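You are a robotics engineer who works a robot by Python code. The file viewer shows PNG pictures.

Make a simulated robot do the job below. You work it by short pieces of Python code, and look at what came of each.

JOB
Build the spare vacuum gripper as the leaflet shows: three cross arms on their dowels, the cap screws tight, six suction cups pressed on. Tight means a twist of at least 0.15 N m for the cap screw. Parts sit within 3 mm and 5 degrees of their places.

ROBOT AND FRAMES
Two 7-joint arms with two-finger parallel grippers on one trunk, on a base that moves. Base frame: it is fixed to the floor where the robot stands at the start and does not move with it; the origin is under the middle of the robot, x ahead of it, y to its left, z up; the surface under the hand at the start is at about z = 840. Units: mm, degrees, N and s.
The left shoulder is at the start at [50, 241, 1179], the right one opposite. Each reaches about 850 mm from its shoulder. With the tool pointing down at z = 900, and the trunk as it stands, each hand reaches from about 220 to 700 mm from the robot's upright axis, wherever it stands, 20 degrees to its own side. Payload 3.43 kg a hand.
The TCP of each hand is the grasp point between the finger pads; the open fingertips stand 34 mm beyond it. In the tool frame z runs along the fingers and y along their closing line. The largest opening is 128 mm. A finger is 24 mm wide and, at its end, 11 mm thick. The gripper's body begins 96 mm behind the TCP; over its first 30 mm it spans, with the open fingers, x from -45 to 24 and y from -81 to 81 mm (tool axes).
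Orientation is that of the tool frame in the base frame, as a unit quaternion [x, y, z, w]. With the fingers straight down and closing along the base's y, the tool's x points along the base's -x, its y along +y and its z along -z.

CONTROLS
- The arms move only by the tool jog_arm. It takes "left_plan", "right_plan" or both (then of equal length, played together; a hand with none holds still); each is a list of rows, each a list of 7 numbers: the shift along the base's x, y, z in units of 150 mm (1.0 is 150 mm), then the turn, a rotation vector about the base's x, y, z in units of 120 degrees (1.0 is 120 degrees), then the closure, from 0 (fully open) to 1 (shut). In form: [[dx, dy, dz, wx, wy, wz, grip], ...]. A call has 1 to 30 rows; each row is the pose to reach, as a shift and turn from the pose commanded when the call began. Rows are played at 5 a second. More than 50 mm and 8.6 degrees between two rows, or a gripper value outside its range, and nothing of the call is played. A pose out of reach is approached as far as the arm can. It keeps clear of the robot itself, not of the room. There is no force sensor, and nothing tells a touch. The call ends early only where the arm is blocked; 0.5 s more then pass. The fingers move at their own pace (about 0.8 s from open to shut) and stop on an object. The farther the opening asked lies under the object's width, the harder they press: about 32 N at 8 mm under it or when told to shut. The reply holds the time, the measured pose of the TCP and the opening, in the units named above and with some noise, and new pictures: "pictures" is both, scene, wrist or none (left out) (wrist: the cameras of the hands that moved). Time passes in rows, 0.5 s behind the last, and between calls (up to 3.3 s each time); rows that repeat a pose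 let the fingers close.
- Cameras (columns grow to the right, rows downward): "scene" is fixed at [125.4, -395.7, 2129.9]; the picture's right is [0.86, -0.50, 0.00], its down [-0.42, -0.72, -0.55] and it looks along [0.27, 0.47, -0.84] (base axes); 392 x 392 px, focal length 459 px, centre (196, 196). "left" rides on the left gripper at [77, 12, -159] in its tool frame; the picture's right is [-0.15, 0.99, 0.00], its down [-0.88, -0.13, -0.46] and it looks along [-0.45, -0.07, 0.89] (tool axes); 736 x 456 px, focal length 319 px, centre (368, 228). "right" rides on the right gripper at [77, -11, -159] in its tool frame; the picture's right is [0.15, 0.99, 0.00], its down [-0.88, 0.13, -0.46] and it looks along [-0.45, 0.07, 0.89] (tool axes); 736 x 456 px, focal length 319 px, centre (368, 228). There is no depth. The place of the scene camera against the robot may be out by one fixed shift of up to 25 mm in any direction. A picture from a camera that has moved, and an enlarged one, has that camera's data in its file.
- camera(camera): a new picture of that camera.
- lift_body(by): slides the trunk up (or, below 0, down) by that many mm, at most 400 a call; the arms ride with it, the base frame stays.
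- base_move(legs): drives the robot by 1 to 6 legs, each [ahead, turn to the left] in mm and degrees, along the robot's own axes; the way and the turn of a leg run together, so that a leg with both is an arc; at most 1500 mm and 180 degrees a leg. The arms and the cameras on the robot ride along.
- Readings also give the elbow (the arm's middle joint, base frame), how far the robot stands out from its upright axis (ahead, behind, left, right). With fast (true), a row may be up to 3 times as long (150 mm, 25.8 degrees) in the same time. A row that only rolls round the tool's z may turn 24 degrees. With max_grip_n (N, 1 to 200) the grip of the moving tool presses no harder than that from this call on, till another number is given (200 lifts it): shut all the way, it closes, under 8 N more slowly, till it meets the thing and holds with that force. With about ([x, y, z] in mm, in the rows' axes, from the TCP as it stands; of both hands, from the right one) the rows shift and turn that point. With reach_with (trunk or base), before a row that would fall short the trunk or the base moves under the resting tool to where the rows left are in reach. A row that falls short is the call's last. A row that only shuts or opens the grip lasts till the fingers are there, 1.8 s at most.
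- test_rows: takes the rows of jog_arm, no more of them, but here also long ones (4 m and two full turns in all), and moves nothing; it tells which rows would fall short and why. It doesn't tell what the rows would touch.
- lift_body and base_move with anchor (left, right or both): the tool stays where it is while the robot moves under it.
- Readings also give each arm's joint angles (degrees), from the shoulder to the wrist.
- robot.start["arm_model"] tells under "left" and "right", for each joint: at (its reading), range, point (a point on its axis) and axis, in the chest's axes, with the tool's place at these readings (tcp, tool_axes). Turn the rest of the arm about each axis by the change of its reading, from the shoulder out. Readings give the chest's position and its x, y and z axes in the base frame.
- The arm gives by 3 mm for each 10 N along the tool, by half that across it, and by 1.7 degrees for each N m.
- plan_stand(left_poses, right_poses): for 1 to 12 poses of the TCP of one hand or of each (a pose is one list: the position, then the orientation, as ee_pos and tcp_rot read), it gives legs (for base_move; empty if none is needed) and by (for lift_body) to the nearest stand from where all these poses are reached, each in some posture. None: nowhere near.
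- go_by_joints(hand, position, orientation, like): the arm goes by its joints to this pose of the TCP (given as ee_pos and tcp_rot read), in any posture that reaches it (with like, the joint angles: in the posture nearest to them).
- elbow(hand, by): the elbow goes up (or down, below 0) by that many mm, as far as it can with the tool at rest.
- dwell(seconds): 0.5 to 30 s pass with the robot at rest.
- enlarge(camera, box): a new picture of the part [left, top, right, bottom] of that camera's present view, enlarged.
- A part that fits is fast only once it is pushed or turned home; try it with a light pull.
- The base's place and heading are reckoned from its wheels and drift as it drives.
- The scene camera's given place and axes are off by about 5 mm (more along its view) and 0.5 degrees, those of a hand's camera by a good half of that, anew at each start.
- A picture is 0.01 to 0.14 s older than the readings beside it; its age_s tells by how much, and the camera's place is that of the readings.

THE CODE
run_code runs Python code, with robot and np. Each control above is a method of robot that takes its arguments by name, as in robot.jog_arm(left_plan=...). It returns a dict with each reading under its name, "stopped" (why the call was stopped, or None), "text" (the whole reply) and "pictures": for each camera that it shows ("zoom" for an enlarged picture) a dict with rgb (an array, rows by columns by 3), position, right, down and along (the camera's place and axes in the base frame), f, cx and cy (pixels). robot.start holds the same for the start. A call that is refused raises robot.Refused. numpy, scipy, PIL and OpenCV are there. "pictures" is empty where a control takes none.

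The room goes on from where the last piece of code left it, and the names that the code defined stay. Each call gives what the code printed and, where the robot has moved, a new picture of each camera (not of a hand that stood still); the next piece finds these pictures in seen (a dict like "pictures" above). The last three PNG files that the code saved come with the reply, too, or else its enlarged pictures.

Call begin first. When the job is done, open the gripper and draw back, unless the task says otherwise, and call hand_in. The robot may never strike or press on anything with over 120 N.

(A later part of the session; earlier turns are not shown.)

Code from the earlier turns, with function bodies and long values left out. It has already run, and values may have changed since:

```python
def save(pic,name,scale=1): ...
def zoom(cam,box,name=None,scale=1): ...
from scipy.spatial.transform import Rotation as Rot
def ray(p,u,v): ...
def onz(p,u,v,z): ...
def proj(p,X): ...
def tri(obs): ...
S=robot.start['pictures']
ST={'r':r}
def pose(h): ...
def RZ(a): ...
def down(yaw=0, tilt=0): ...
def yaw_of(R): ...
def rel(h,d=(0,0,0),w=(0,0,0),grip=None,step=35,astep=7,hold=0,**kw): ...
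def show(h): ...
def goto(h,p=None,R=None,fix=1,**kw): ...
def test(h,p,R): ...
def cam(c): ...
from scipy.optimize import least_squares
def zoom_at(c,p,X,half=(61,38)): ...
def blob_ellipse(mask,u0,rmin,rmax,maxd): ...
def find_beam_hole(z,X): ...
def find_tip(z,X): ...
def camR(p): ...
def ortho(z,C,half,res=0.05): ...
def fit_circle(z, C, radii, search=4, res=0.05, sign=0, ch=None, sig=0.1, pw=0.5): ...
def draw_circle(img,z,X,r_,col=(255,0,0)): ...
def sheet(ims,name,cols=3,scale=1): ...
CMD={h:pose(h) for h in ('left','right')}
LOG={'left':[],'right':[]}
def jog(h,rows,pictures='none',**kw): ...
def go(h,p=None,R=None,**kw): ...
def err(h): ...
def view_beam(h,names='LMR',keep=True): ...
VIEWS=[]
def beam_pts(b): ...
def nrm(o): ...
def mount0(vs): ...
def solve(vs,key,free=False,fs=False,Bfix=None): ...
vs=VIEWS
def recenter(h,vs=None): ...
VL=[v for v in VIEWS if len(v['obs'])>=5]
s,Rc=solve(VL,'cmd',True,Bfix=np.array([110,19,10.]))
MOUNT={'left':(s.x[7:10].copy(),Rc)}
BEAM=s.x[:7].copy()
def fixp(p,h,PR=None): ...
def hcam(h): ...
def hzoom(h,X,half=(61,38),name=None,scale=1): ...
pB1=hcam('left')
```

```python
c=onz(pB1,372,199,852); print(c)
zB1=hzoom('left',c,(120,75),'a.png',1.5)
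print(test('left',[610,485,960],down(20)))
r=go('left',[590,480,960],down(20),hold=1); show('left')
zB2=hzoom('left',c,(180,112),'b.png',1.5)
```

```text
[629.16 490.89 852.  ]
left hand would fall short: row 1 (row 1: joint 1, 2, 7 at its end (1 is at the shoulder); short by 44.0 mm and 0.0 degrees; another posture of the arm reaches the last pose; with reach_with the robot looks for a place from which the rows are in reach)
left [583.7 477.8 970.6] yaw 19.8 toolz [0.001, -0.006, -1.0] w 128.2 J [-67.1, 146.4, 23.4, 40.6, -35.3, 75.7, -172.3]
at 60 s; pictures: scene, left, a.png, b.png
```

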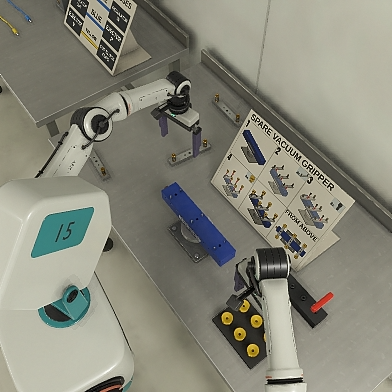

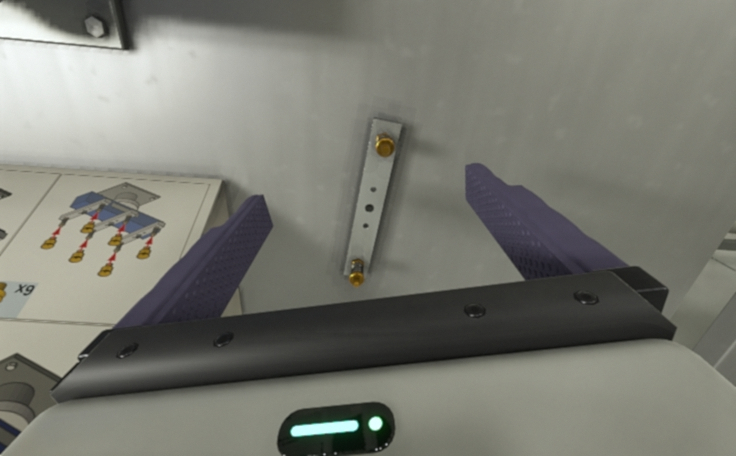

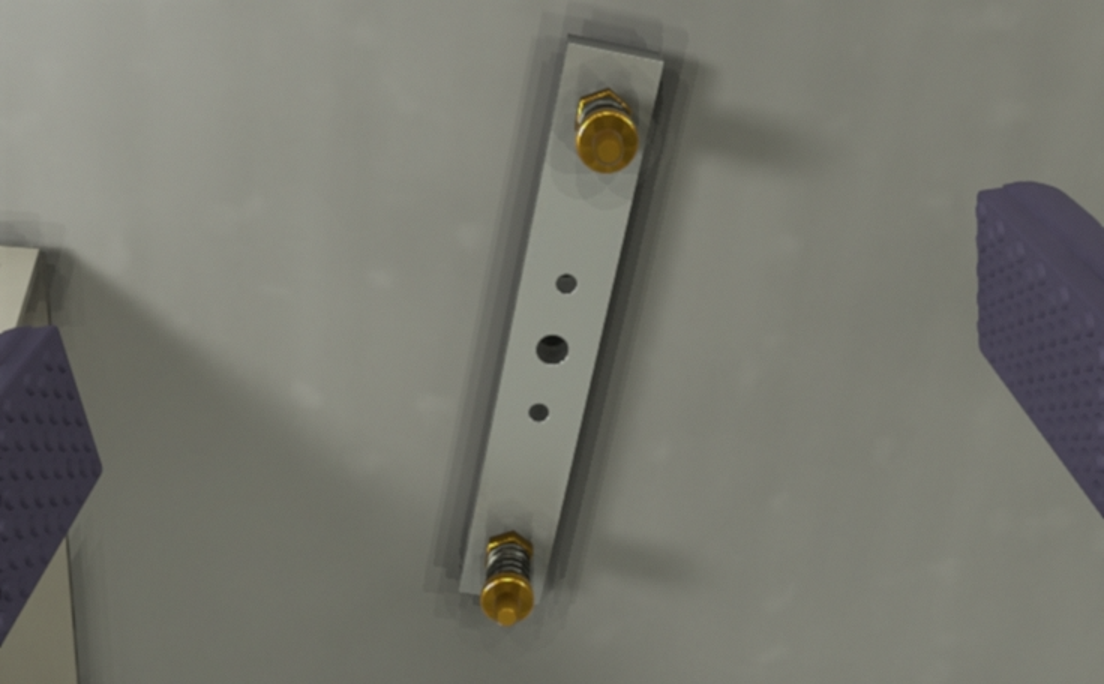

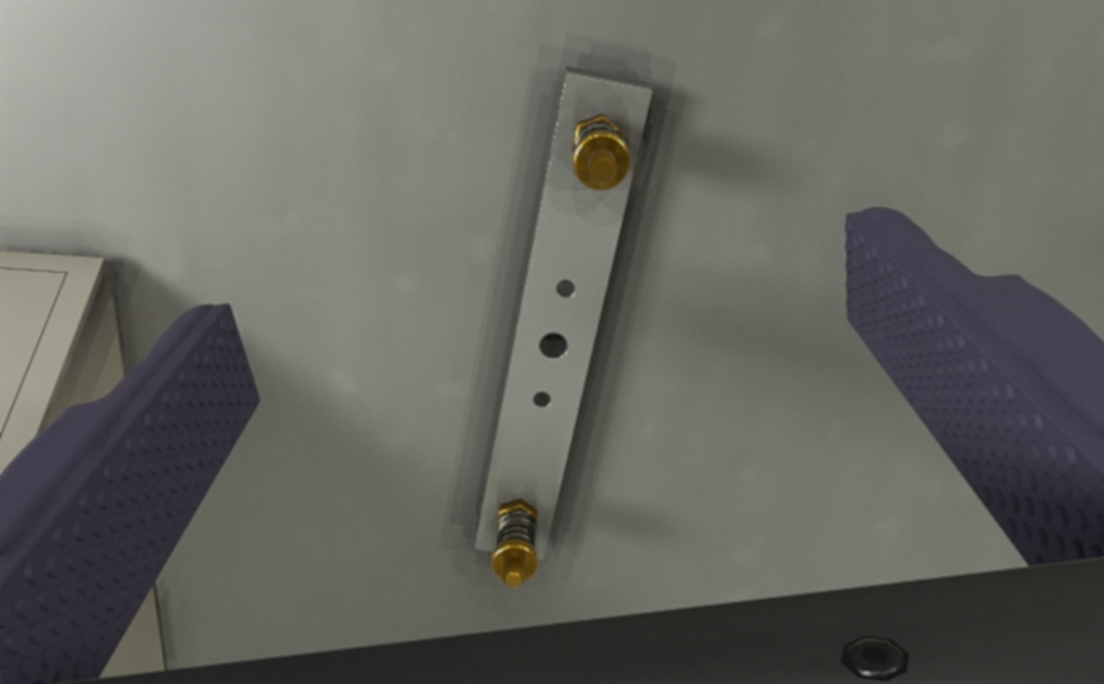

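```python
print(r['text'])
AM=robot.start['arm_model']
def fk(h,q,full=False):
    m=AM[h];R=np.eye(3);t=np.zeros(3);pts=[]
    for i in range(7):
        a=np.array(m['axis'][i],float);a/=np.linalg.norm(a);p=np.array(m['point'][i],float)
        pts.append(R@p+t)
        Ri=Rot.from_rotvec(a*np.radians(q[i]-m['at'][i])).as_matrix()
        t=t+R@(p-Ri@p);R=R@Ri
    T=Rot.from_matrix(R@np.array(m['tool_axes']).T);P=R@np.array(m['tcp'])+t
    return (P,T,pts) if full else (P,T)
def chest():
    r=ST['r'];return np.array(r['chest position'],float),Rot.from_matrix(np.array(r['chest axes'],float).T)
def ik(h,P,R,q0,ch=None,wm=1.0):
    c,Rc=ch or chest();Pl=Rc.inv().apply(np.array(P,float)-c);Rl=Rc.inv()*R
    rg=np.array(AM[h]['range']);mid=rg.mean(1);hw=(rg[:,1]-rg[:,0])/2
    def f(q):
        p,T=fk(h,q);return np.r_[p-Pl,np.degrees((T*Rl.inv()).as_rotvec())*3,wm*((q-mid)/hw)**3]
    s=least_squares(f,np.clip(q0,rg[:,0]+.1,rg[:,1]-.1),bounds=(rg[:,0],rg[:,1]))
    return s.x,np.linalg.norm(s.fun[:6]),np.min(np.minimum(s.x-rg[:,0],rg[:,1]-s.x))
def iks(h,P,R,ch=None,n=14):
    rg=np.array(AM[h]['range']);rs=np.random.RandomState(0);out=[]
    for i in range(n):
        q,e,mg=ik(h,P,R,rs.uniform(rg[:,0],rg[:,1]),ch)
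        if e<2 and not any(np.abs(q-o[0]).max()<10 for o in out): out.append((q,e,mg))
    return sorted(out,key=lambda o:-o[2])
q=ST['r']['left_joint angles'];P,T,pts=fk('left',q,True);print(P+chest()[0],pose('left')[0],pts[3]+chest()[0],ST['r']['left_elbow'])
print(np.linalg.norm(pts[3]-pts[1]),np.linalg.norm(pts[5]-pts[3]))
for nm,P,yw in [('B',(629,491,876),19),('A',(325,600,876),110),('A',(325,600,876),-70),('L',(474,304,982),6.6),('M',(486,195,982),6.6),('R',(499,86,982),6.6),('R',(499,86,982),186.6)]:
    print(nm,yw)
    for o in iks('left',P,down(yw)): print('   ',o[0].round(0),round(o[2]),(fk('left',o[0],True)[2][3]+chest()[0]).round(0))
```

```text
time: 60.0
left_ee_pos: [583.7, 477.8, 970.6]
left_tcp_rot: [-0.172, 0.985, -0.003, 0.0]
left_gripper_width: 128.2
left_joint angles: [-67.1, 146.4, 23.4, 40.6, -35.3, 75.7, -172.3]
left_elbow: [298.2, 407.4, 1269.5]
left hand out of reach, approached as far as the arm can: row 3 (row 3: joint 1, 2, 7 at its end (1 is at the shoulder); short by 13.0 mm and 0.0 degrees)
right_ee_pos: [437.8, -159.5, 1107.3]
right_tcp_rot: [0.0, 1.0, 0.0, 0.001]
right_gripper_width: 128.2
right_joint angles: [110.4, 37.2, -86.9, 98.3, -71.3, 102.6, -116.4]
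right_elbow: [290.2, -415.0, 1271.5]
left joints allow a turn about the tool's z of: [0.0, -340.0]
trunk travel left (down, up): [-350.0, 51.0]
robot x, y, heading: [1.6, -0.4, -0.0]
stands out: [632.0, 280.0, 560.0, 474.0]
chest position: [-0.5, -0.2, 1180.0]
chest axes: [[1.0, 0.0001, 0.0001], [-0.0001, 1.0, -0.0001], [-0.0001, 0.0001, 1.0]]
[583.9  478.39 970.46] [583.7 477.8 970.6] [ 298.61  405.86 1265.24] [298.2, 407.4, 1269.5]
310.70264735678995 300.57938282102464
B 19
A 110
    [  4. 104. -32.  91. -74.  62. -78.] 43 [  62.  544. 1246.]
    [ 92.   9. 104.  91. -92. -76.  11.] 32 [ 353.  309. 1184.]
    [ -31.   76.   32.   91. -102.   90.  -77.] 25 [  30.  544. 1115.]
    [ 129.   30.  135.   91.   32.   39. -145.] 12 [ 263.  407. 1334.]
    [ -47.  147.  -42.   91. -158.  -37.   42.] 0 [ 245.  421. 1340.]
A -70
    [ 22.  99. -44.  91.  99. -68. -76.] 47 [  49.  549. 1219.]
    [  0. 106. -31.  91. -72.  61. 102.] 41 [  66.  542. 1254.]
    [ 97.  11. 108.  91.  83.  71.  11.] 34 [ 350.  316. 1208.]
    [  97.   11.  109.   91.  -97.  -70. -169.] 3 [ 349.  317. 1211.]
    [ -46.  146.  -41.   91. -163.  -36. -135.] 1 [ 238.  427. 1342.]
L 6.6
    [ 103.   56. -100.   98.  -83.   90. -132.] 25 [ 236.  487. 1218.]
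    [101.  56. -98.  98.  96. -90.  48.] 25 [ 236.  487. 1214.]
    [ -50.  134.   41.   98.  -65.   70. -138.] 13 [ 232.  456. 1311.]
    [132. -23. 144.  98.  49.  58. 142.] 0 [ 275.  132. 1364.]
M 6.6
    [ 104.   40. -102.   95.  -80.   86. -120.] 29 [ 294.  425. 1234.]
    [102.  40. -99.  95.  99. -88.  61.] 27 [ 294.  426. 1227.]
    [ -59.  146.   54.   95.  -65.   72. -124.] 1 [ 285.  401. 1305.]
R 6.6
    [ 103.   22. -102.   85.  -77.   84. -112.] 31 [ 338.  338. 1243.]
R 186.6
    [ 104.   22. -103.   85.  -76.   84.   68.] 31 [ 337.  338. 1246.]
    [ 100.   22.  -98.   85.  100.  -87. -112.] 28 [ 340.  340. 1230.]
at 60 s; pictures: none, as the robot has not moved
```

```python
r=go('left',[560,470,1060],down(20),hold=1); print(err('left'))
r=go('left',[400,420,1150],down(20),hold=1); print(err('left')); show('left')
for o in iks('left',[400,420,1150],down(60)): print('   ',o[0].round(0),round(o[2]),(fk('left',o[0],True)[2][3]+chest()[0]).round(0))
```

```text
[-3.   -0.6  12.4  -0.19 -0.27 -0.19]
[-4.6  -0.3  11.4  -0.09 -0.13 -0.08]
left [ 395.4  419.7 1161.4] yaw 19.9 toolz [0.002, -0.002, -1.0] w 128.2 J [-12.3, 124.2, 25.2, 94.0, -55.8, 96.2, -142.7]
    [ -13.  126.   22.   94.  -55.   93. -104.] 21 [ 109.  488. 1358.]
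    [ 156.   -7.  137.   94.   22.   73. -165.] 7 [ 189.  218. 1456.]
    [ 133.  -21.  105.   94. -129.  -90.   -8.] 2 [ 272.  148. 1376.]
    [ 133.   69. -105.   94.  -73.  113.  -94.] 2 [ 147.  525. 1261.]
    [ 132.   69. -104.   94.  107. -114.   87.] 1 [ 148.  525. 1260.]
at 63 s; pictures: scene, left
```

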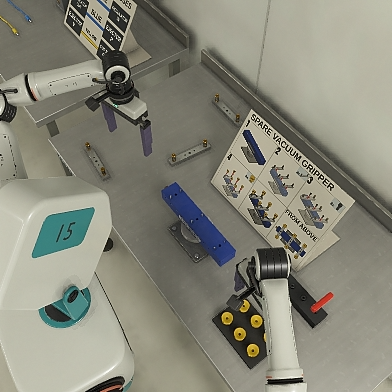

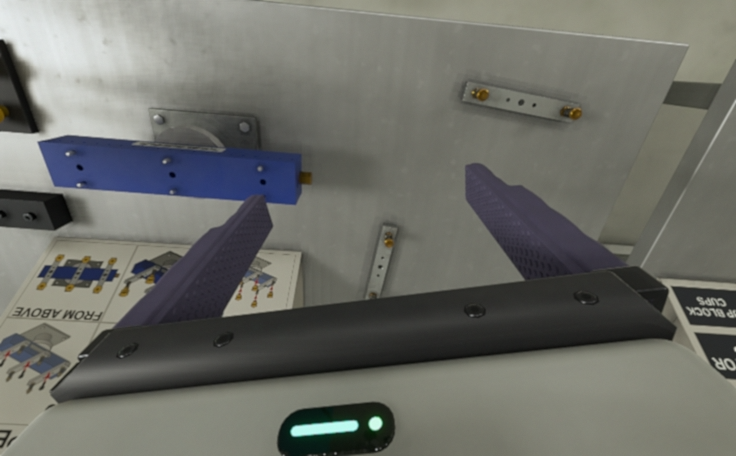

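```python
_jog=jog
def jog(h,rows,pictures='none',**kw):
    r=_jog(h,rows,pictures,**kw)
    if 'out of reach' in r['text'] and not r['stopped']:
        print('SHORT:',[l for l in r['text'].split('\n') if 'out of reach' in l]); CMD[h]=pose(h); LOG[h]=[]; r['stopped']='short'
    return r
def byj(h,P,R,like=None):
    kw={} if like is None else {'like':[float(x) for x in like]}
    r=robot.go_by_joints(hand=h,position=[float(x) for x in P],orientation=[float(x) for x in R.as_quat()],**kw)
    ST['r']=r; CMD[h]=(np.array(P,float),R); LOG[h]=[]
    if r['stopped']: print('STOPPED',r['stopped']); CMD[h]=pose(h)
    return r
q,e,mg=ik('left',[420,450,1100],down(40),[110,65,-100,95,-80,100,-110]);print(q,e,mg)
r=byj('left',[420,450,1100],down(40),q); print(r['text'])
```

```text
[ 122.73   72.18 -102.25   91.89  -79.31  108.58 -119.61] 0.005492780062168972 6.416662907887712
time: 67.7
left_ee_pos: [420.6, 449.8, 1100.0]
left_tcp_rot: [-0.344, 0.939, 0.001, -0.001]
left_gripper_width: 128.2
left_joint angles: [117.0, 72.5, -95.3, 92.2, -80.9, 110.1, -119.0]
left_elbow: [151.2, 529.7, 1228.6]
right_ee_pos: [438.0, -159.7, 1107.4]
right_tcp_rot: [0.0, 1.0, 0.0, 0.001]
right_gripper_width: 128.2
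right_joint angles: [110.3, 37.2, -86.8, 98.4, -71.4, 102.6, -116.3]
right_elbow: [290.4, -414.7, 1270.4]
trunk travel left (down, up): [-350.0, 51.0]
robot x, y, heading: [1.6, -0.4, -0.0]
stands out: [484.0, 280.0, 588.0, 474.0]
chest position: [0.4, 0.2, 1180.5]
chest axes: [[1.0, 0.0, 0.0], [0.0, 1.0, 0.0001], [0.0, -0.0001, 1.0]]
at 68 s; pictures: scene, left
```

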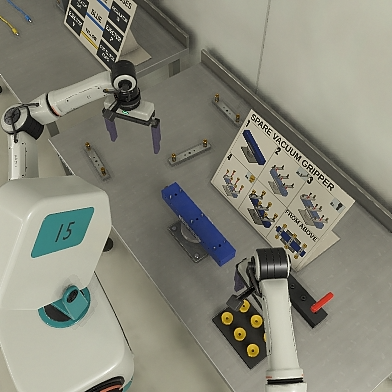

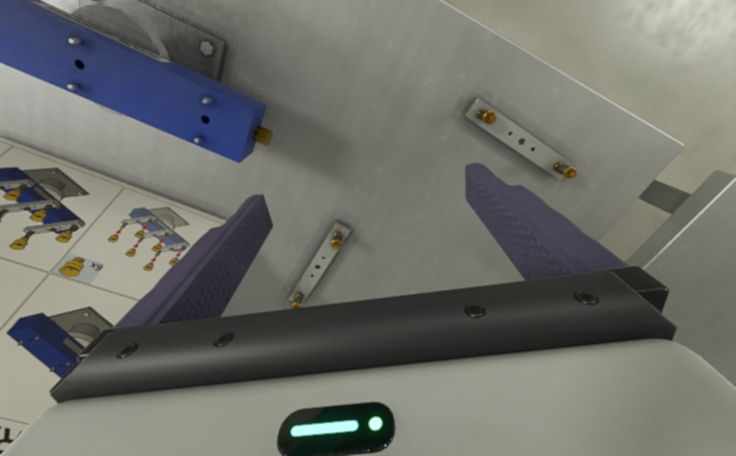

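```python
r=go('left',[400,480,1080],down(40))
H0={k:beam_pts(BEAM)[k] for k in 'LMR'}
LOG['right']=[]
CMD['right']=pose('right')
seq=[((450,40,1080),6.7,0),((440,100,1060),6.7,0),((480,100,1040),6.7,0),((498,86,1010),6.7,0),((498,86,1010),40,0),((498,86,1010),-35,0),((498,86,1010),-80,0),((470,110,1070),-80,0),((470,110,1070),-125,0),((470,110,1070),-170,0),((470,110,1070),-215,0),((470,110,1070),-100,0),((470,110,1070),-35,0),((470,110,1070),10,0),((470,110,1070),55,0),((440,110,1060),20,15),((460,70,1060),20,-12),((440,60,1110),20,0)]
for P,yw,tl in seq:
    r=go('right',P,down(yw,tl),hold=1)
    if r['stopped']: break
    v=view_beam('right'); print(P,yw,tl,err('right'),ST['r']['right_joint angles'],list(v['obs']))
```

```text
(450, 40, 1080) 6.7 0 [-0.1  -0.4   0.9   0.09  0.35 -0.05] [108.0, 3.1, -88.1, 74.5, -73.1, 97.4, -113.9] ['L', 'L-', 'L+', 'R', 'R-', 'R+']
(440, 100, 1060) 6.7 0 [-0.4  -0.7  -0.1  -0.14  0.45 -0.16] [106.4, -7.4, -89.0, 65.9, -74.3, 95.8, -112.4] ['L', 'L-', 'M', 'M-', 'M+', 'R', 'R-', 'R+']
(480, 100, 1040) 6.7 0 [ 1.4  -1.6  -0.7  -0.14  0.45  0.07] [103.6, -10.5, -91.0, 54.9, -76.7, 95.1, -120.8] ['L', 'L-', 'L+', 'R', 'R-', 'R+']
(498, 86, 1010) 6.7 0 [ 0.4  -1.8  -0.3  -0.13  0.34  0.07] [100.6, -8.8, -92.9, 54.7, -78.6, 92.6, -123.3] ['L', 'L-', 'L+', 'M', 'M-', 'R', 'R-', 'R+']
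(498, 86, 1010) 40 0 [ 1.2  -0.9  -0.3  -0.23  0.28 -0.12] [99.7, -9.0, -91.5, 54.4, -80.2, 93.5, -156.3] ['M', 'M+', 'R', 'R-', 'R+']
(498, 86, 1010) -35 0 [ 0.9  -0.9  -0.1  -0.04  0.25 -0.28] [101.4, -8.8, -95.2, 54.9, -76.5, 91.0, -81.4] ['M', 'M-', 'M+', 'R', 'R-', 'R+']
(498, 86, 1010) -80 0 [ 0.9  -1.   -0.4   0.22  0.26 -0.18] [102.4, -8.8, -97.1, 55.1, -74.4, 89.8, -36.7] ['R', 'R-', 'R+']
(470, 110, 1070) -80 0 [ 1.6  -1.2   0.5   0.13  0.34 -0.02] [108.4, -12.2, -92.9, 53.4, -71.1, 95.3, -34.0] ['M', 'M-', 'M+', 'R', 'R-', 'R+']
(470, 110, 1070) -125 0 [ 1.4  -0.8   0.5   0.36  0.06  0.03] [110.1, -11.9, -95.6, 54.2, -68.2, 93.3, 10.9] ['M', 'M-', 'M+', 'R', 'R-', 'R+']
(470, 110, 1070) -170 0 [ 0.7  -1.   -0.5   0.24 -0.09 -0.36] [113.0, -12.2, -100.7, 54.5, -62.8, 90.6, 55.3] ['M', 'M-', 'M+', 'R', 'R-', 'R+']
(470, 110, 1070) -215 0 [ 0.7  -0.9  -0.4   0.22 -0.43  0.09] [115.4, -12.8, -104.8, 54.6, -58.4, 88.5, 98.8] ['M', 'M-', 'R', 'R+']
(470, 110, 1070) -100 0 [ 0.7  -0.8  -0.2   0.34  0.13  0.18] [109.0, -11.9, -93.7, 54.0, -70.1, 94.5, -14.0] ['M', 'M-', 'M+', 'R', 'R-', 'R+']
(470, 110, 1070) -35 0 [ 0.9  -0.8  -0.7   0.25  0.4  -0.17] [106.4, -12.1, -89.4, 53.4, -74.8, 97.2, -78.3] ['M', 'M-', 'M+', 'R', 'R-', 'R+']
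(470, 110, 1070) 10 0 [ 1.   -0.7  -0.8  -0.14  0.33 -0.13] [105.1, -12.4, -87.1, 53.2, -77.6, 98.7, -123.0] ['L', 'L-', 'L+', 'M', 'M-', 'M+', 'R', 'R-', 'R+']
(470, 110, 1070) 55 0 [-0.3  -0.8   0.2  -0.26  0.25  0.28] [104.1, -12.5, -85.1, 53.4, -79.8, 99.8, -167.8] ['L', 'L-', 'M', 'M-', 'M+', 'R', 'R-', 'R+']
(440, 110, 1060) 20 15 [ 1.6  -0.8   0.2  -0.33  0.24 -0.17] [107.2, -2.5, -89.1, 83.2, -86.5, 86.4, -113.7] ['M', 'M-', 'M+', 'R', 'R-']
(460, 70, 1060) 20 -12 [ 0.7  -0.3   0.2  -0.35  0.18  0.18] [102.9, -11.6, -88.4, 47.5, -71.9, 107.2, -138.4] ['M', 'M-', 'M+', 'R', 'R-', 'R+']
(440, 60, 1110) 20 0 [ 0.6  -1.1   0.7  -0.15  0.21  0.04] [109.1, -0.9, -84.3, 70.5, -73.4, 101.3, -126.1] ['M', 'M+', 'R', 'R-', 'R+']
at 99 s; pictures: scene, right, left, 265_zoom.png, 266_zoom.png, 267_zoom.png
```

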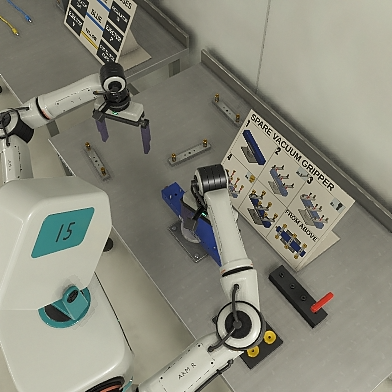

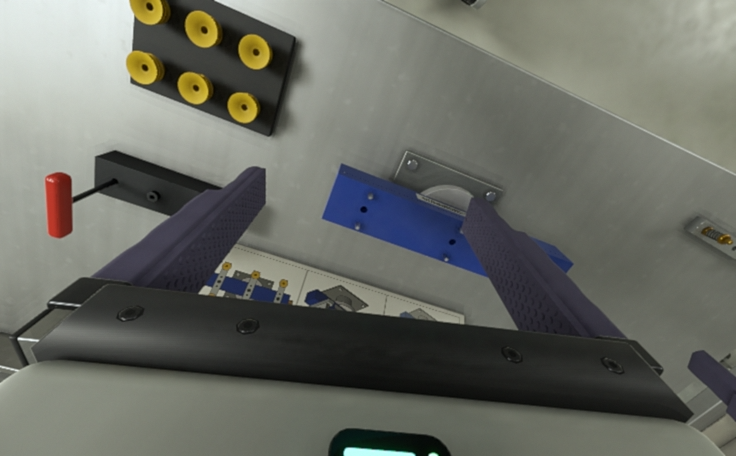

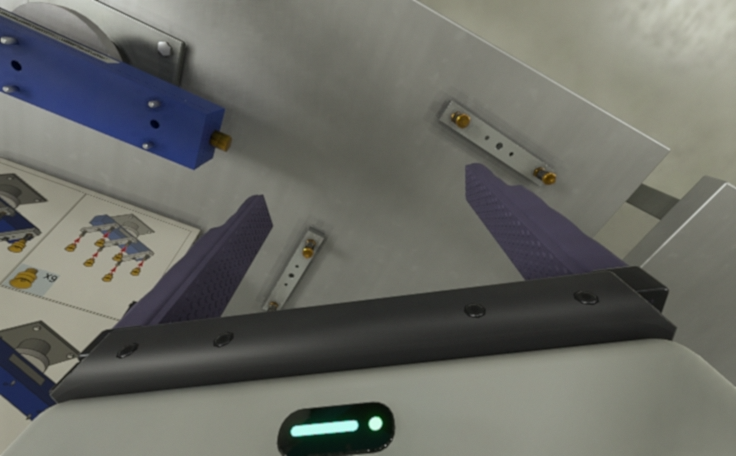

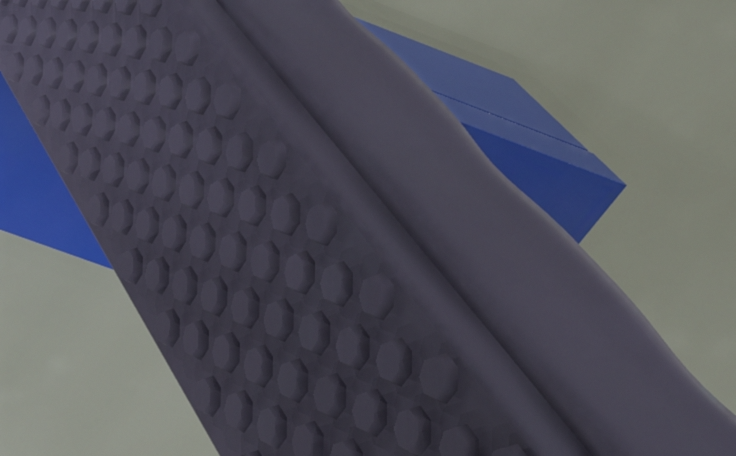

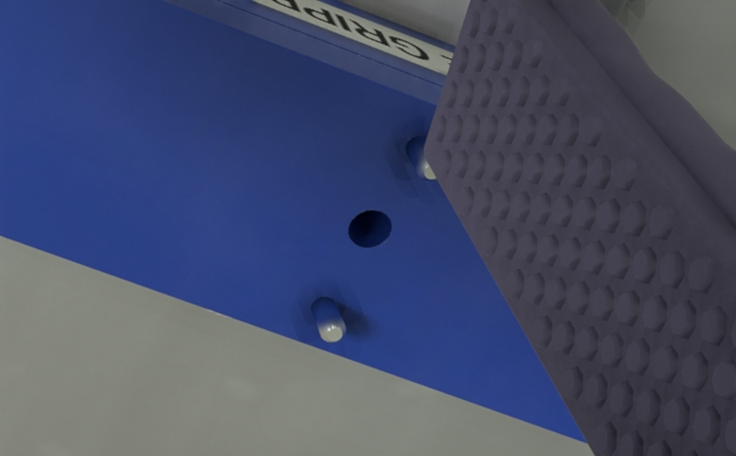

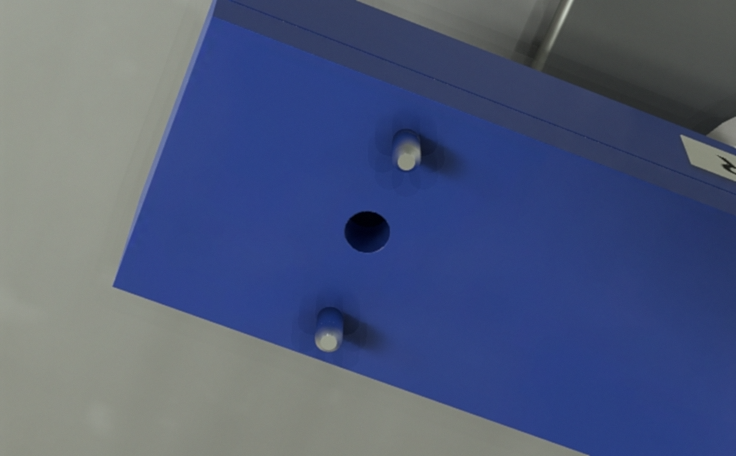

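```python
VR=[v for v in VIEWS if v['h']=='right']; VLa=[v for v in VIEWS if v['h']=='left']
def fit_off(vs):
    dp=np.mean([v['pose'][0]-v['cmd'][0] for v in vs],0)
    def f(x):
        return np.concatenate([np.degrees((v['pose'][1]*(Rot.from_rotvec(np.radians(x[3:]))*v['cmd'][1]*Rot.from_rotvec(np.radians(x[:3]))).inv()).as_rotvec()) for v in vs]+[[x[5]*100]])
    s=least_squares(f,np.zeros(6)); print('off',dp,s.x,np.std(s.fun)); return dp,Rot.from_rotvec(np.radians(s.x[:3])),Rot.from_rotvec(np.radians(s.x[3:]))
dp,Rt,Rw=fit_off(VLa)
for v in VLa: v['cmd']=(v['cmd'][0]+dp,Rw*v['cmd'][1]*Rt)
dp,Rt,Rw=fit_off(VR)
for v in VR: v['cmd']=(v['cmd'][0]+dp,v['cmd'][1]*Rt)
CMD['right']=(CMD['right'][0]+dp,CMD['right'][1]*Rt); LOG['right']=[]
for h,vs in (('left',VLa),('right',VR)):
    vs=[v for v in vs if len(v['obs'])>=5]
    s,Rc=solve(vs,'cmd',True); print(h,s.x[:13],np.sqrt(np.mean(s.fun**2)))
    s,Rc=solve(vs,'cmd',True,Bfix=np.array([110,19,10.])); print(h,s.x[:13],np.sqrt(np.mean(s.fun**2)), s.x[17:].reshape(-1,6).std(0))
    MOUNT[h]=(s.x[7:10].copy(),Rc)
```

```text
off [ 0. -0. -0.] [ 0.2  -0.06 -0.    0.05  0.09 -0.  ] 0.15616829566861742
off [ 0.77 -0.92 -0.07] [ 0.16  0.27  0.04  0.05  0.08 -0.  ] 0.12307185228326441
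left [ 486.41  195.21  945.79    6.57  109.67   18.91   10.03   74.78   12.59 -160.63    0.14    0.06    0.22] 0.056881666208225004
left [ 486.48  194.97  945.73    6.56  110.     19.     10.     75.4    12.58 -161.24    0.06    0.07    0.23] 0.05730482251194558 [0.26 0.26 0.27 0.09 0.07 0.15]
right [ 485.77  195.1   944.81    6.88  109.78   18.93   10.12   75.05  -11.3  -155.76    0.25    0.12   -0.19] 0.0235005607439614
right [ 485.84  195.32  944.91    6.89  110.     19.     10.     75.66  -11.29 -156.17    0.15    0.1    -0.2 ] 0.031171304816864313 [0.23 0.31 0.43 0.08 0.06 0.13]
at 99 s; pictures: none, as the robot has not moved
```

```python
r=go('right',[438,-160,1110],down(0),hold=1); print(err('right'))
for P,yw,tl in [((250,600,1080),0,0),((130,620,1050),0,10),((130,620,1050),-50,10)]:
    print(test('left',P,down(yw,tl)))
    q,e,mg=ik('left',P,down(yw,tl),ST['r']['left_joint angles']);print(q,e,mg)
```

```text
[-0.9   0.5   0.9   0.11 -0.11 -0.34]
left hand would fall short: row 1 (row 1: joint 6, 7 at its end (1 is at the shoulder); short by 43.0 mm and 9.0 degrees; another posture of the arm reaches the last pose; with reach_with the robot looks for a place from which the rows are in reach)
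[  88.93  105.55  -63.94  103.87  -87.7   115.   -172.  ] 37.614627607062516 2.842170943040401e-14
left hand would fall short: row 1 (row 1: joint 6, 7 at its end (1 is at the shoulder); short by 100.0 mm and 14.0 degrees; another posture of the arm reaches the last pose; with reach_with the robot looks for a place from which the rows are in reach)
[  96.    129.17  -71.    119.4   -89.99  108.1  -172.  ] 75.53289338294996 2.8421709430404007e-13
left hand would fall short: row 1 (row 1: joint 6, 7 at its end (1 is at the shoulder); short by 178.0 mm and 52.0 degrees; another posture of the arm reaches the last pose; with reach_with the robot looks for a place from which the rows are in reach)
[  -9.82  147.    -84.13   91.1  -164.    -68.85 -143.62] 21.130367101367383 2.842170943040401e-14
at 102 s; pictures: scene, right
```

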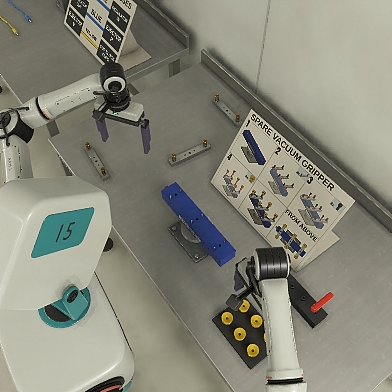

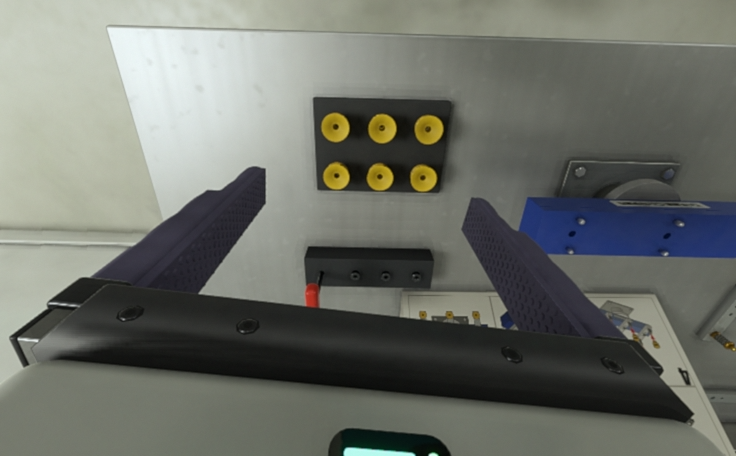

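```python
print(test('left',[330,400,1030],down(200,0)))
r=go('left',[330,400,1030],down(200,0),hold=1); show('left'); pb1=hcam('left'); save(pb1,'a.png',1.5)
print(test('left',[270,450,1000],down(130,0)))
r=go('left',[270,450,1000],down(130,0),hold=1); show('left'); pb2=hcam('left'); save(pb2,'b.png',1.5)
```

```text
every row is in reach
left [ 330.6  399.7 1029.8] yaw -159.9 toolz [0.003, 0.005, -1.0] w 128.2 J [111.1, 87.6, -94.2, 121.7, -80.5, 103.9, 55.3]
every row is in reach
left [270.7 450.6 999.9] yaw 130.0 toolz [0.002, -0.001, -1.0] w 128.2 J [107.6, 104.5, -92.2, 126.9, -84.5, 104.2, -26.8]
at 110 s; pictures: scene, left, a.png, b.png
```

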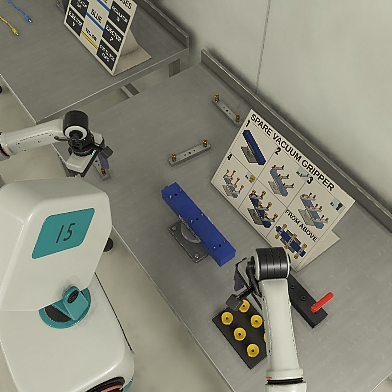

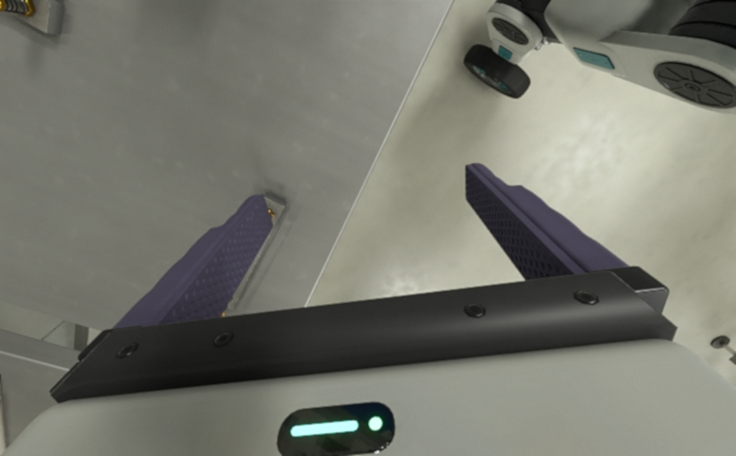

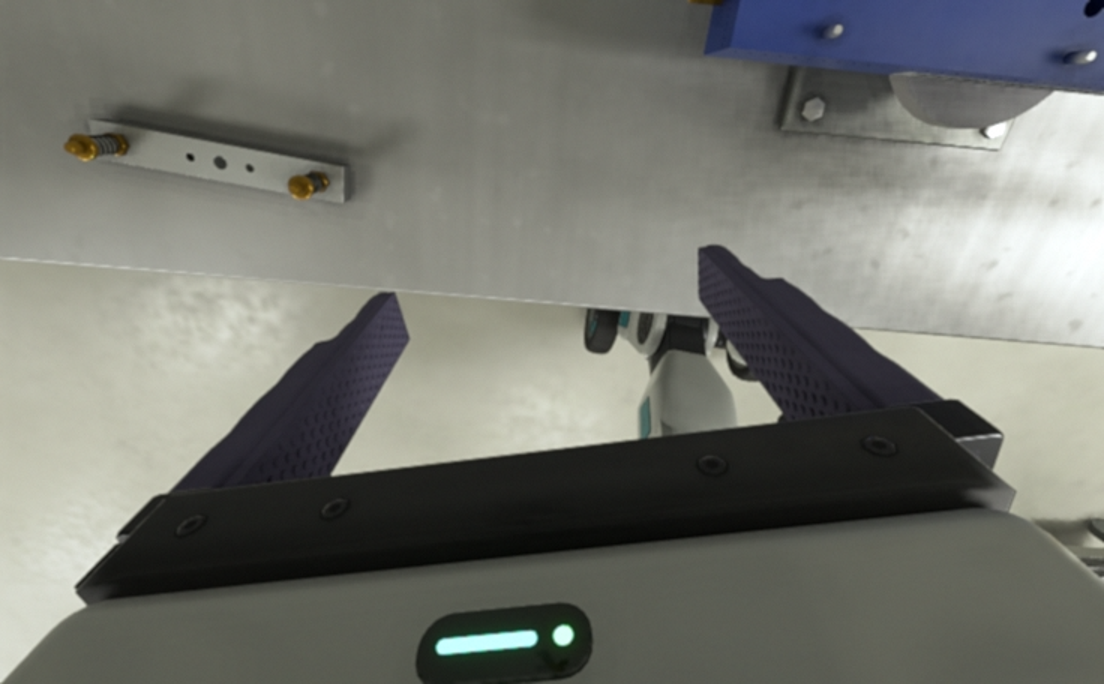

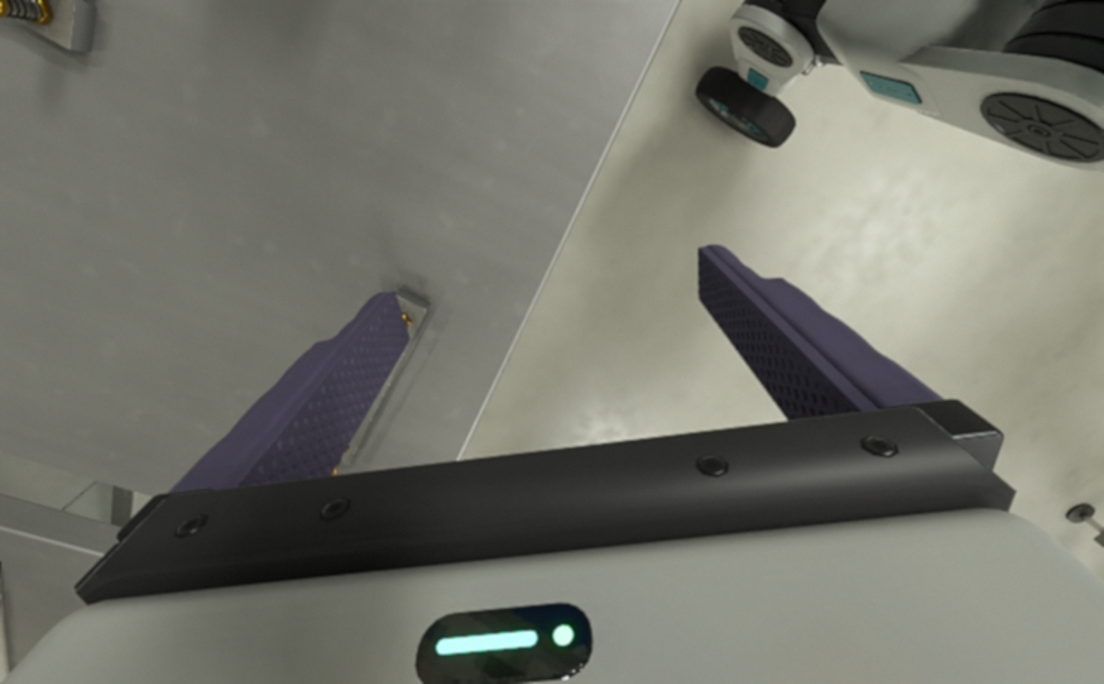

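```python
print(onz(pb2,497,72,85),onz(pb2,470,55,85),onz(pb2,450,0,840),onz(pb2,307,305,840))
for P,R in [([200,500,1000],down(130,0)),([180,520,1000],down(70,0))]:
    print(test('left',P,R))
r=go('left',[200,500,1000],down(130,0))
r=go('left',[170,500,980],down(50,0),hold=1); show('left'); pb3=hcam('left'); save(pb3,'a.png',1.5)
r=go('left',[200,500,1000],down(170,0))
print(test('left',[200,480,1000],down(265,20)))
r=go('left',[200,500,1000],down(265,0))
r=go('left',[200,480,1000],down(265,20),hold=1); show('left'); pb4=hcam('left'); save(pb4,'b.png',1.5)
```

```text
[-38.35 193.82  85.  ] [ 61.01 201.27  85.  ] [274.92 307.02 840.  ] [231.58 659.74 840.  ]
every row is in reach
every row is in reach
left [168.5 500.8 979.7] yaw 49.8 toolz [-0.004, 0.0, -1.0] w 128.2 J [89.8, 128.5, -80.7, 131.2, -83.9, 97.0, -127.2]
every row is in reach
left [199.5 479.1 999.8] yaw -94.9 toolz [-0.031, -0.344, -0.938] w 128.2 J [80.5, 121.0, -76.7, 115.6, -63.4, 95.7, 81.9]
at 122 s; pictures: scene, left, a.png, b.png
```

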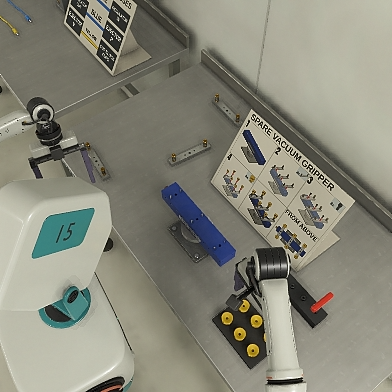

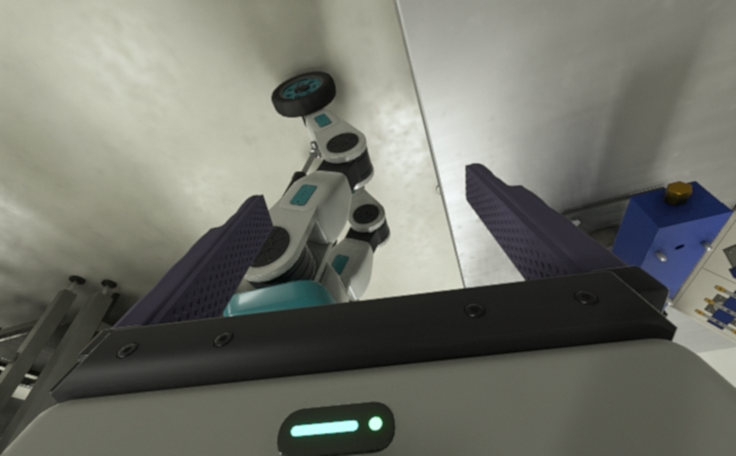

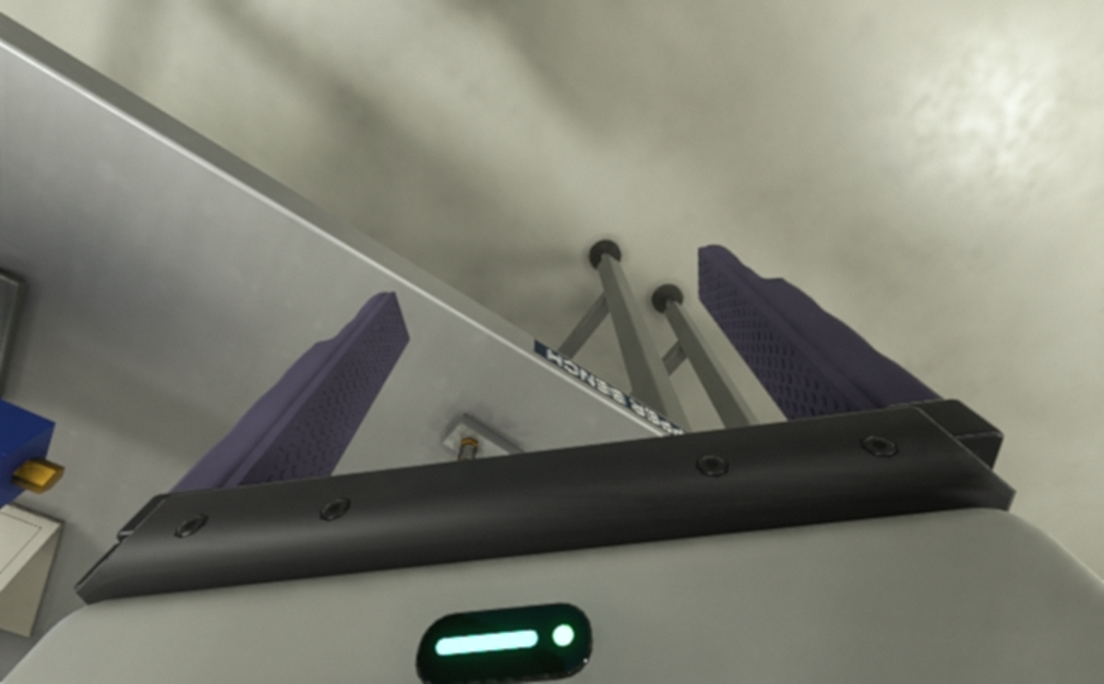

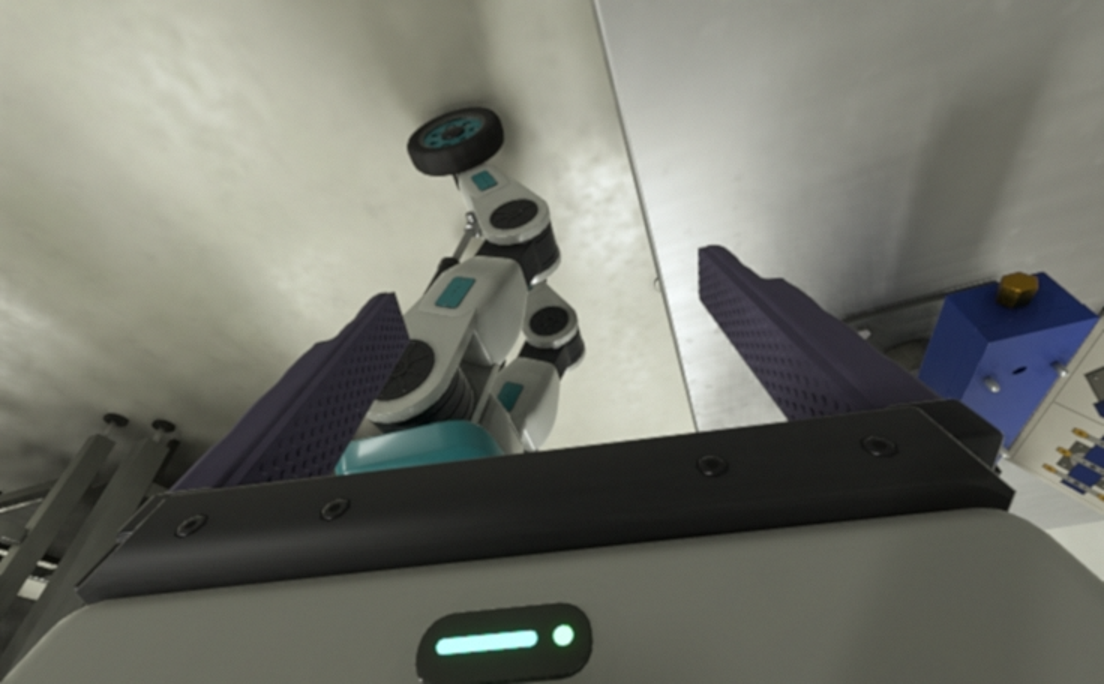

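```python
print('legs',onz(pb3,403,169,0),onz(pb3,445,198,0),'behind',onz(pb4,76,280,0),onz(pb4,108,284,0))
print('hip',tri([(pb2,695,85),(pb4,268,247)]),'knee',tri([(pb2,510,30),(pb4,342,143)]),'wheel',tri([(pb2,487,78),(pb4,303,87)]))
sc=S['scene']
def sz(u,v): return (160+u*125/784-7.5,55+v*125/784)
for nm,(u,v) in {'Cc':(466,349),'C1':(448,330),'C2':(486,368),'Bc':(234,613),'B1':(204,627),'B2':(262,601)}.items(): print(nm,onz(sc,*sz(u,v),852))
qq=lambda R:[float(x) for x in R.as_quat()]
for nm,ps in {'C':[[850,602,876]+qq(down(85))],'B':[[629,491,876]+qq(down(19)),[474,304,982]+qq(down(6.6))]}.items():
    print(nm,robot.plan_stand(left_poses=ps)['text'])
print(test('left',[230,480,1000],down(265,45)))
r=go('left',[230,480,1000],down(265,45),hold=1); show('left'); pb5=hcam('left'); save(pb5,'b.png',1.5)
```

```text
legs [279.1  774.34   0.  ] [254.48 975.31  -0.  ] behind [-1703.87  -532.8      0.  ] [-1571.92  -618.49    -0.  ]
hip (array([-42.96, 194.25, 735.69]), array([1.79, 1.79])) knee (array([ 97.94, 182.29, 417.67]), array([0.15, 0.15])) wheel (array([-13.31, 227.41, 122.34]), array([1.46, 1.46]))
Cc [837.98 599.33 852.  ]
C1 [836.9  618.05 852.  ]
C2 [840.09 580.19 852.  ]
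Bc [616.55 493.74 852.  ]
B1 [596.98 493.52 852.  ]
B2 [634.55 493.28 852.  ]
C legs: None
by: None
B legs: [[0.0, 26.6], [167.7, 0.0], [0.0, -26.6]]
by: 0.0
every row is in reach
left [231.2 479.7 999.9] yaw -94.9 toolz [-0.06, -0.703, -0.709] w 128.2 J [77.9, 110.1, -83.2, 93.0, -44.2, 101.8, 70.8]
at 123 s; pictures: scene, left, b.png
```

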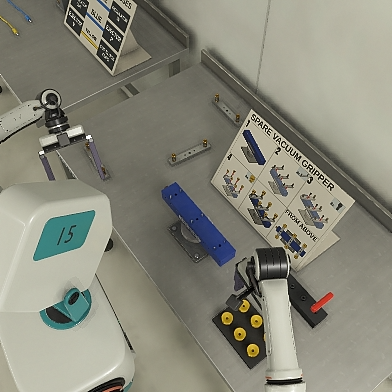

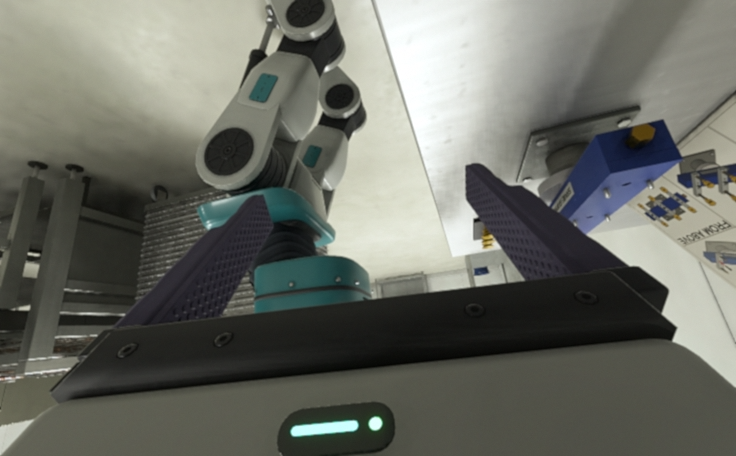

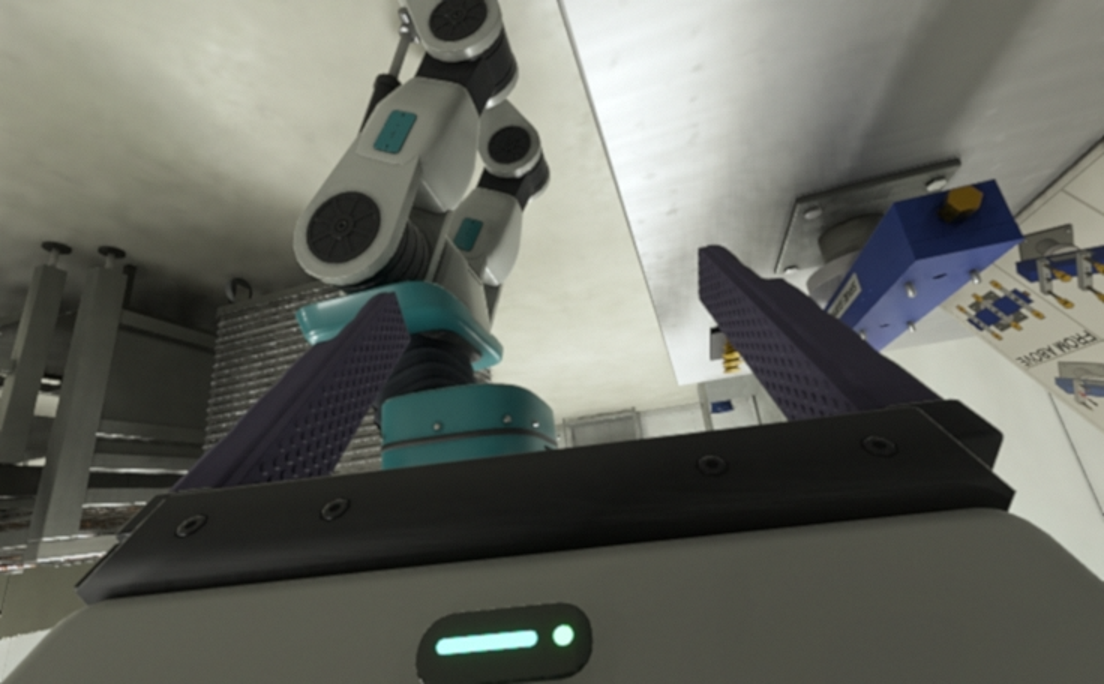

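```python
r=go('left',[230,480,1030],down(265,0))
r=go('left',[300,500,1030],down(180,0))
r=go('left',[340,550,1020],down(108,0),hold=1); show('left')
print(test('left',[325,600,876],down(108)))
pA=hcam('left'); cA=onz(pb1,220/1.5,162/1.5,852); print(cA)
zA1=hzoom('left',cA,(130,80),'a.png',1.5)
```

```text
left [ 340.6  549.9 1020.7] yaw 107.8 toolz [-0.001, -0.002, -1.0] w 128.2 J [74.7, 93.8, -60.2, 97.4, -87.0, 104.3, -67.9]
every row is in reach
[324.31 622.33 852.  ]
at 131 s; pictures: scene, left, a.png
```

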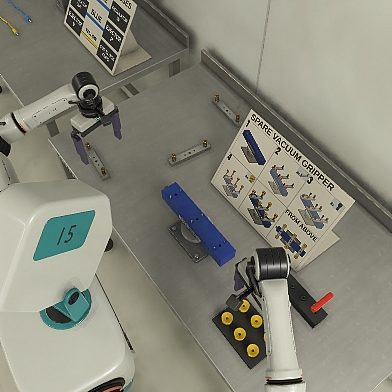

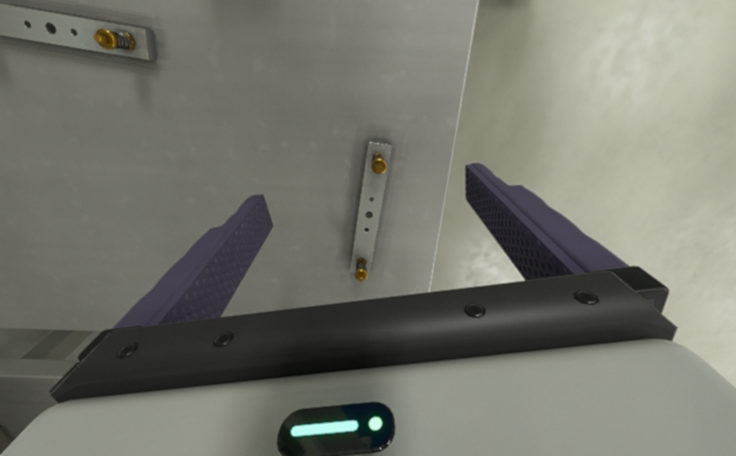

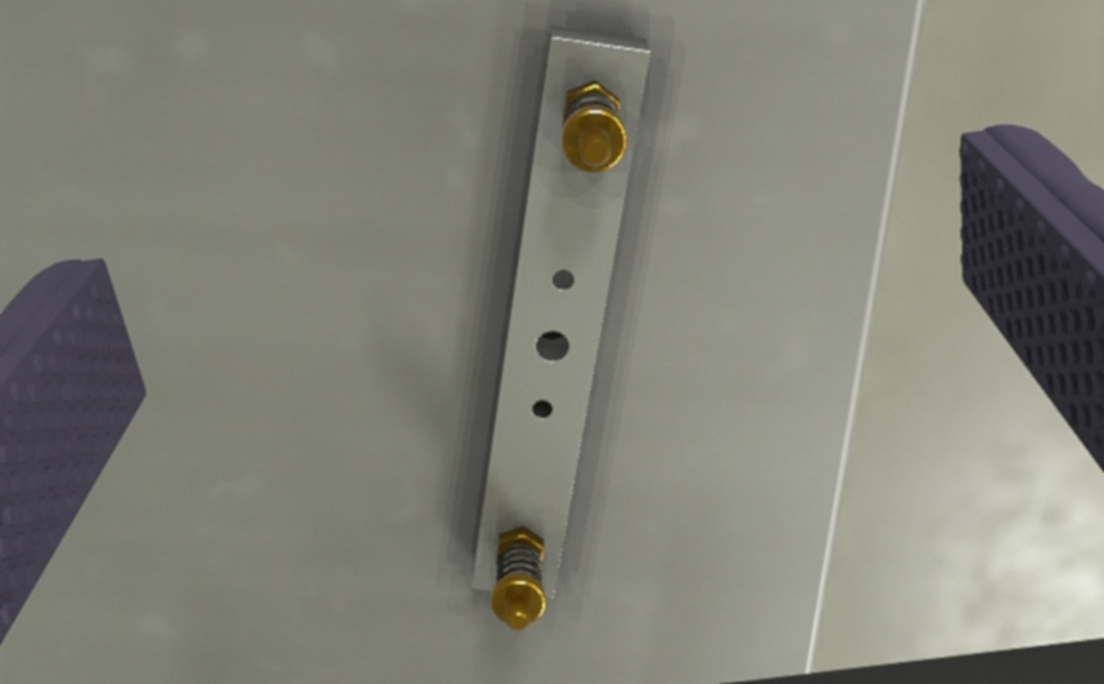

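```python
def ev(a): return np.array([np.cos(np.radians(a)),np.sin(np.radians(a)),0])
def meas_arm(h,C,yaw,search=4,name=None,z=None,half=(61,38)):
    z=z or hzoom(h,C,half); img=z['rgb'].copy()
    f=fit_circle(z,C,[4.2,4.5,4.8,5.1],search,res=0.08); fs=[]
    for sg in (-1,1): fs.append(fit_circle(z,f['X']+sg*19*ev(yaw),[2.8,3.0,3.2,3.4],min(search,2.5),res=0.06))
    for g in [f]+fs: draw_circle(img,z,g['X'],g['r'])
    d=fs[1]['X']-fs[0]['X']; k=38/np.linalg.norm(d); o=z['position']
    mid=o+k*((fs[0]['X']+fs[1]['X'])/2-o)
    out={'mid':mid,'c':o+k*(f['X']-o),'raw':(fs[0]['X']+fs[1]['X'])/2,'yaw':np.degrees(np.arctan2(d[1],d[0])),'r':[g['r']*k for g in [f]+fs],'sc':[g['score'] for g in [f]+fs],'z':z,'f':[f]+fs}
    print('mid',out['mid'],'c',out['c'],'raw',out['raw'],'yaw %.2f'%out['yaw'],np.array(out['r']),np.array(out['sc']))
    if name: save(img,name,1.3)
    return out
m1=meas_arm('left',onz(zA1,552/1.5,345/1.5,852),105)
for u,v in [(552,37),(650,51),(472,588),(553,597)]: print(onz(zA1,u/1.5,v/1.5,m1['mid'][2]))
r=go('left',m1['mid']*[1,1,0]+[0,0,930],down(m1['yaw']),grip=0.5,hold=2); show('left')
m2=meas_arm('left',m1['mid'],m1['yaw'],2,'a.png')
print(tri([(m['z'],*m['f'][0]['uv']) for m in (m1,m2)]+[(pb1,220.5/1.5,162.5/1.5)]))
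```

```text
mid [323.29 628.87 839.91] c [323.21 628.95 839.91] raw [324.29 623.4  852.  ] yaw 107.97 [4.67 2.9  2.9 ] [12.45  1.84  1.95]
[337.33 545.54 839.91]
[312.57 544.97 839.91]
[334.12 712.92 839.91]
[309.22 712.23 839.91]
left [323.6 629.2 929.8] yaw 107.7 toolz [-0.002, 0.001, -1.0] w 63.6 J [65.8, 97.2, -70.2, 85.5, -86.8, 86.1, -83.6]
mid [322.02 631.21 824.63] c [323.12 631.35 824.63] raw [322.74 626.74 839.91] yaw 106.45 [5.41 2.97 3.18] [1.74 1.99 1.69]
(array([323.91, 623.94, 849.82]), array([0.49, 0.29, 0.65]))
at 132 s; pictures: scene, left, a.png
```

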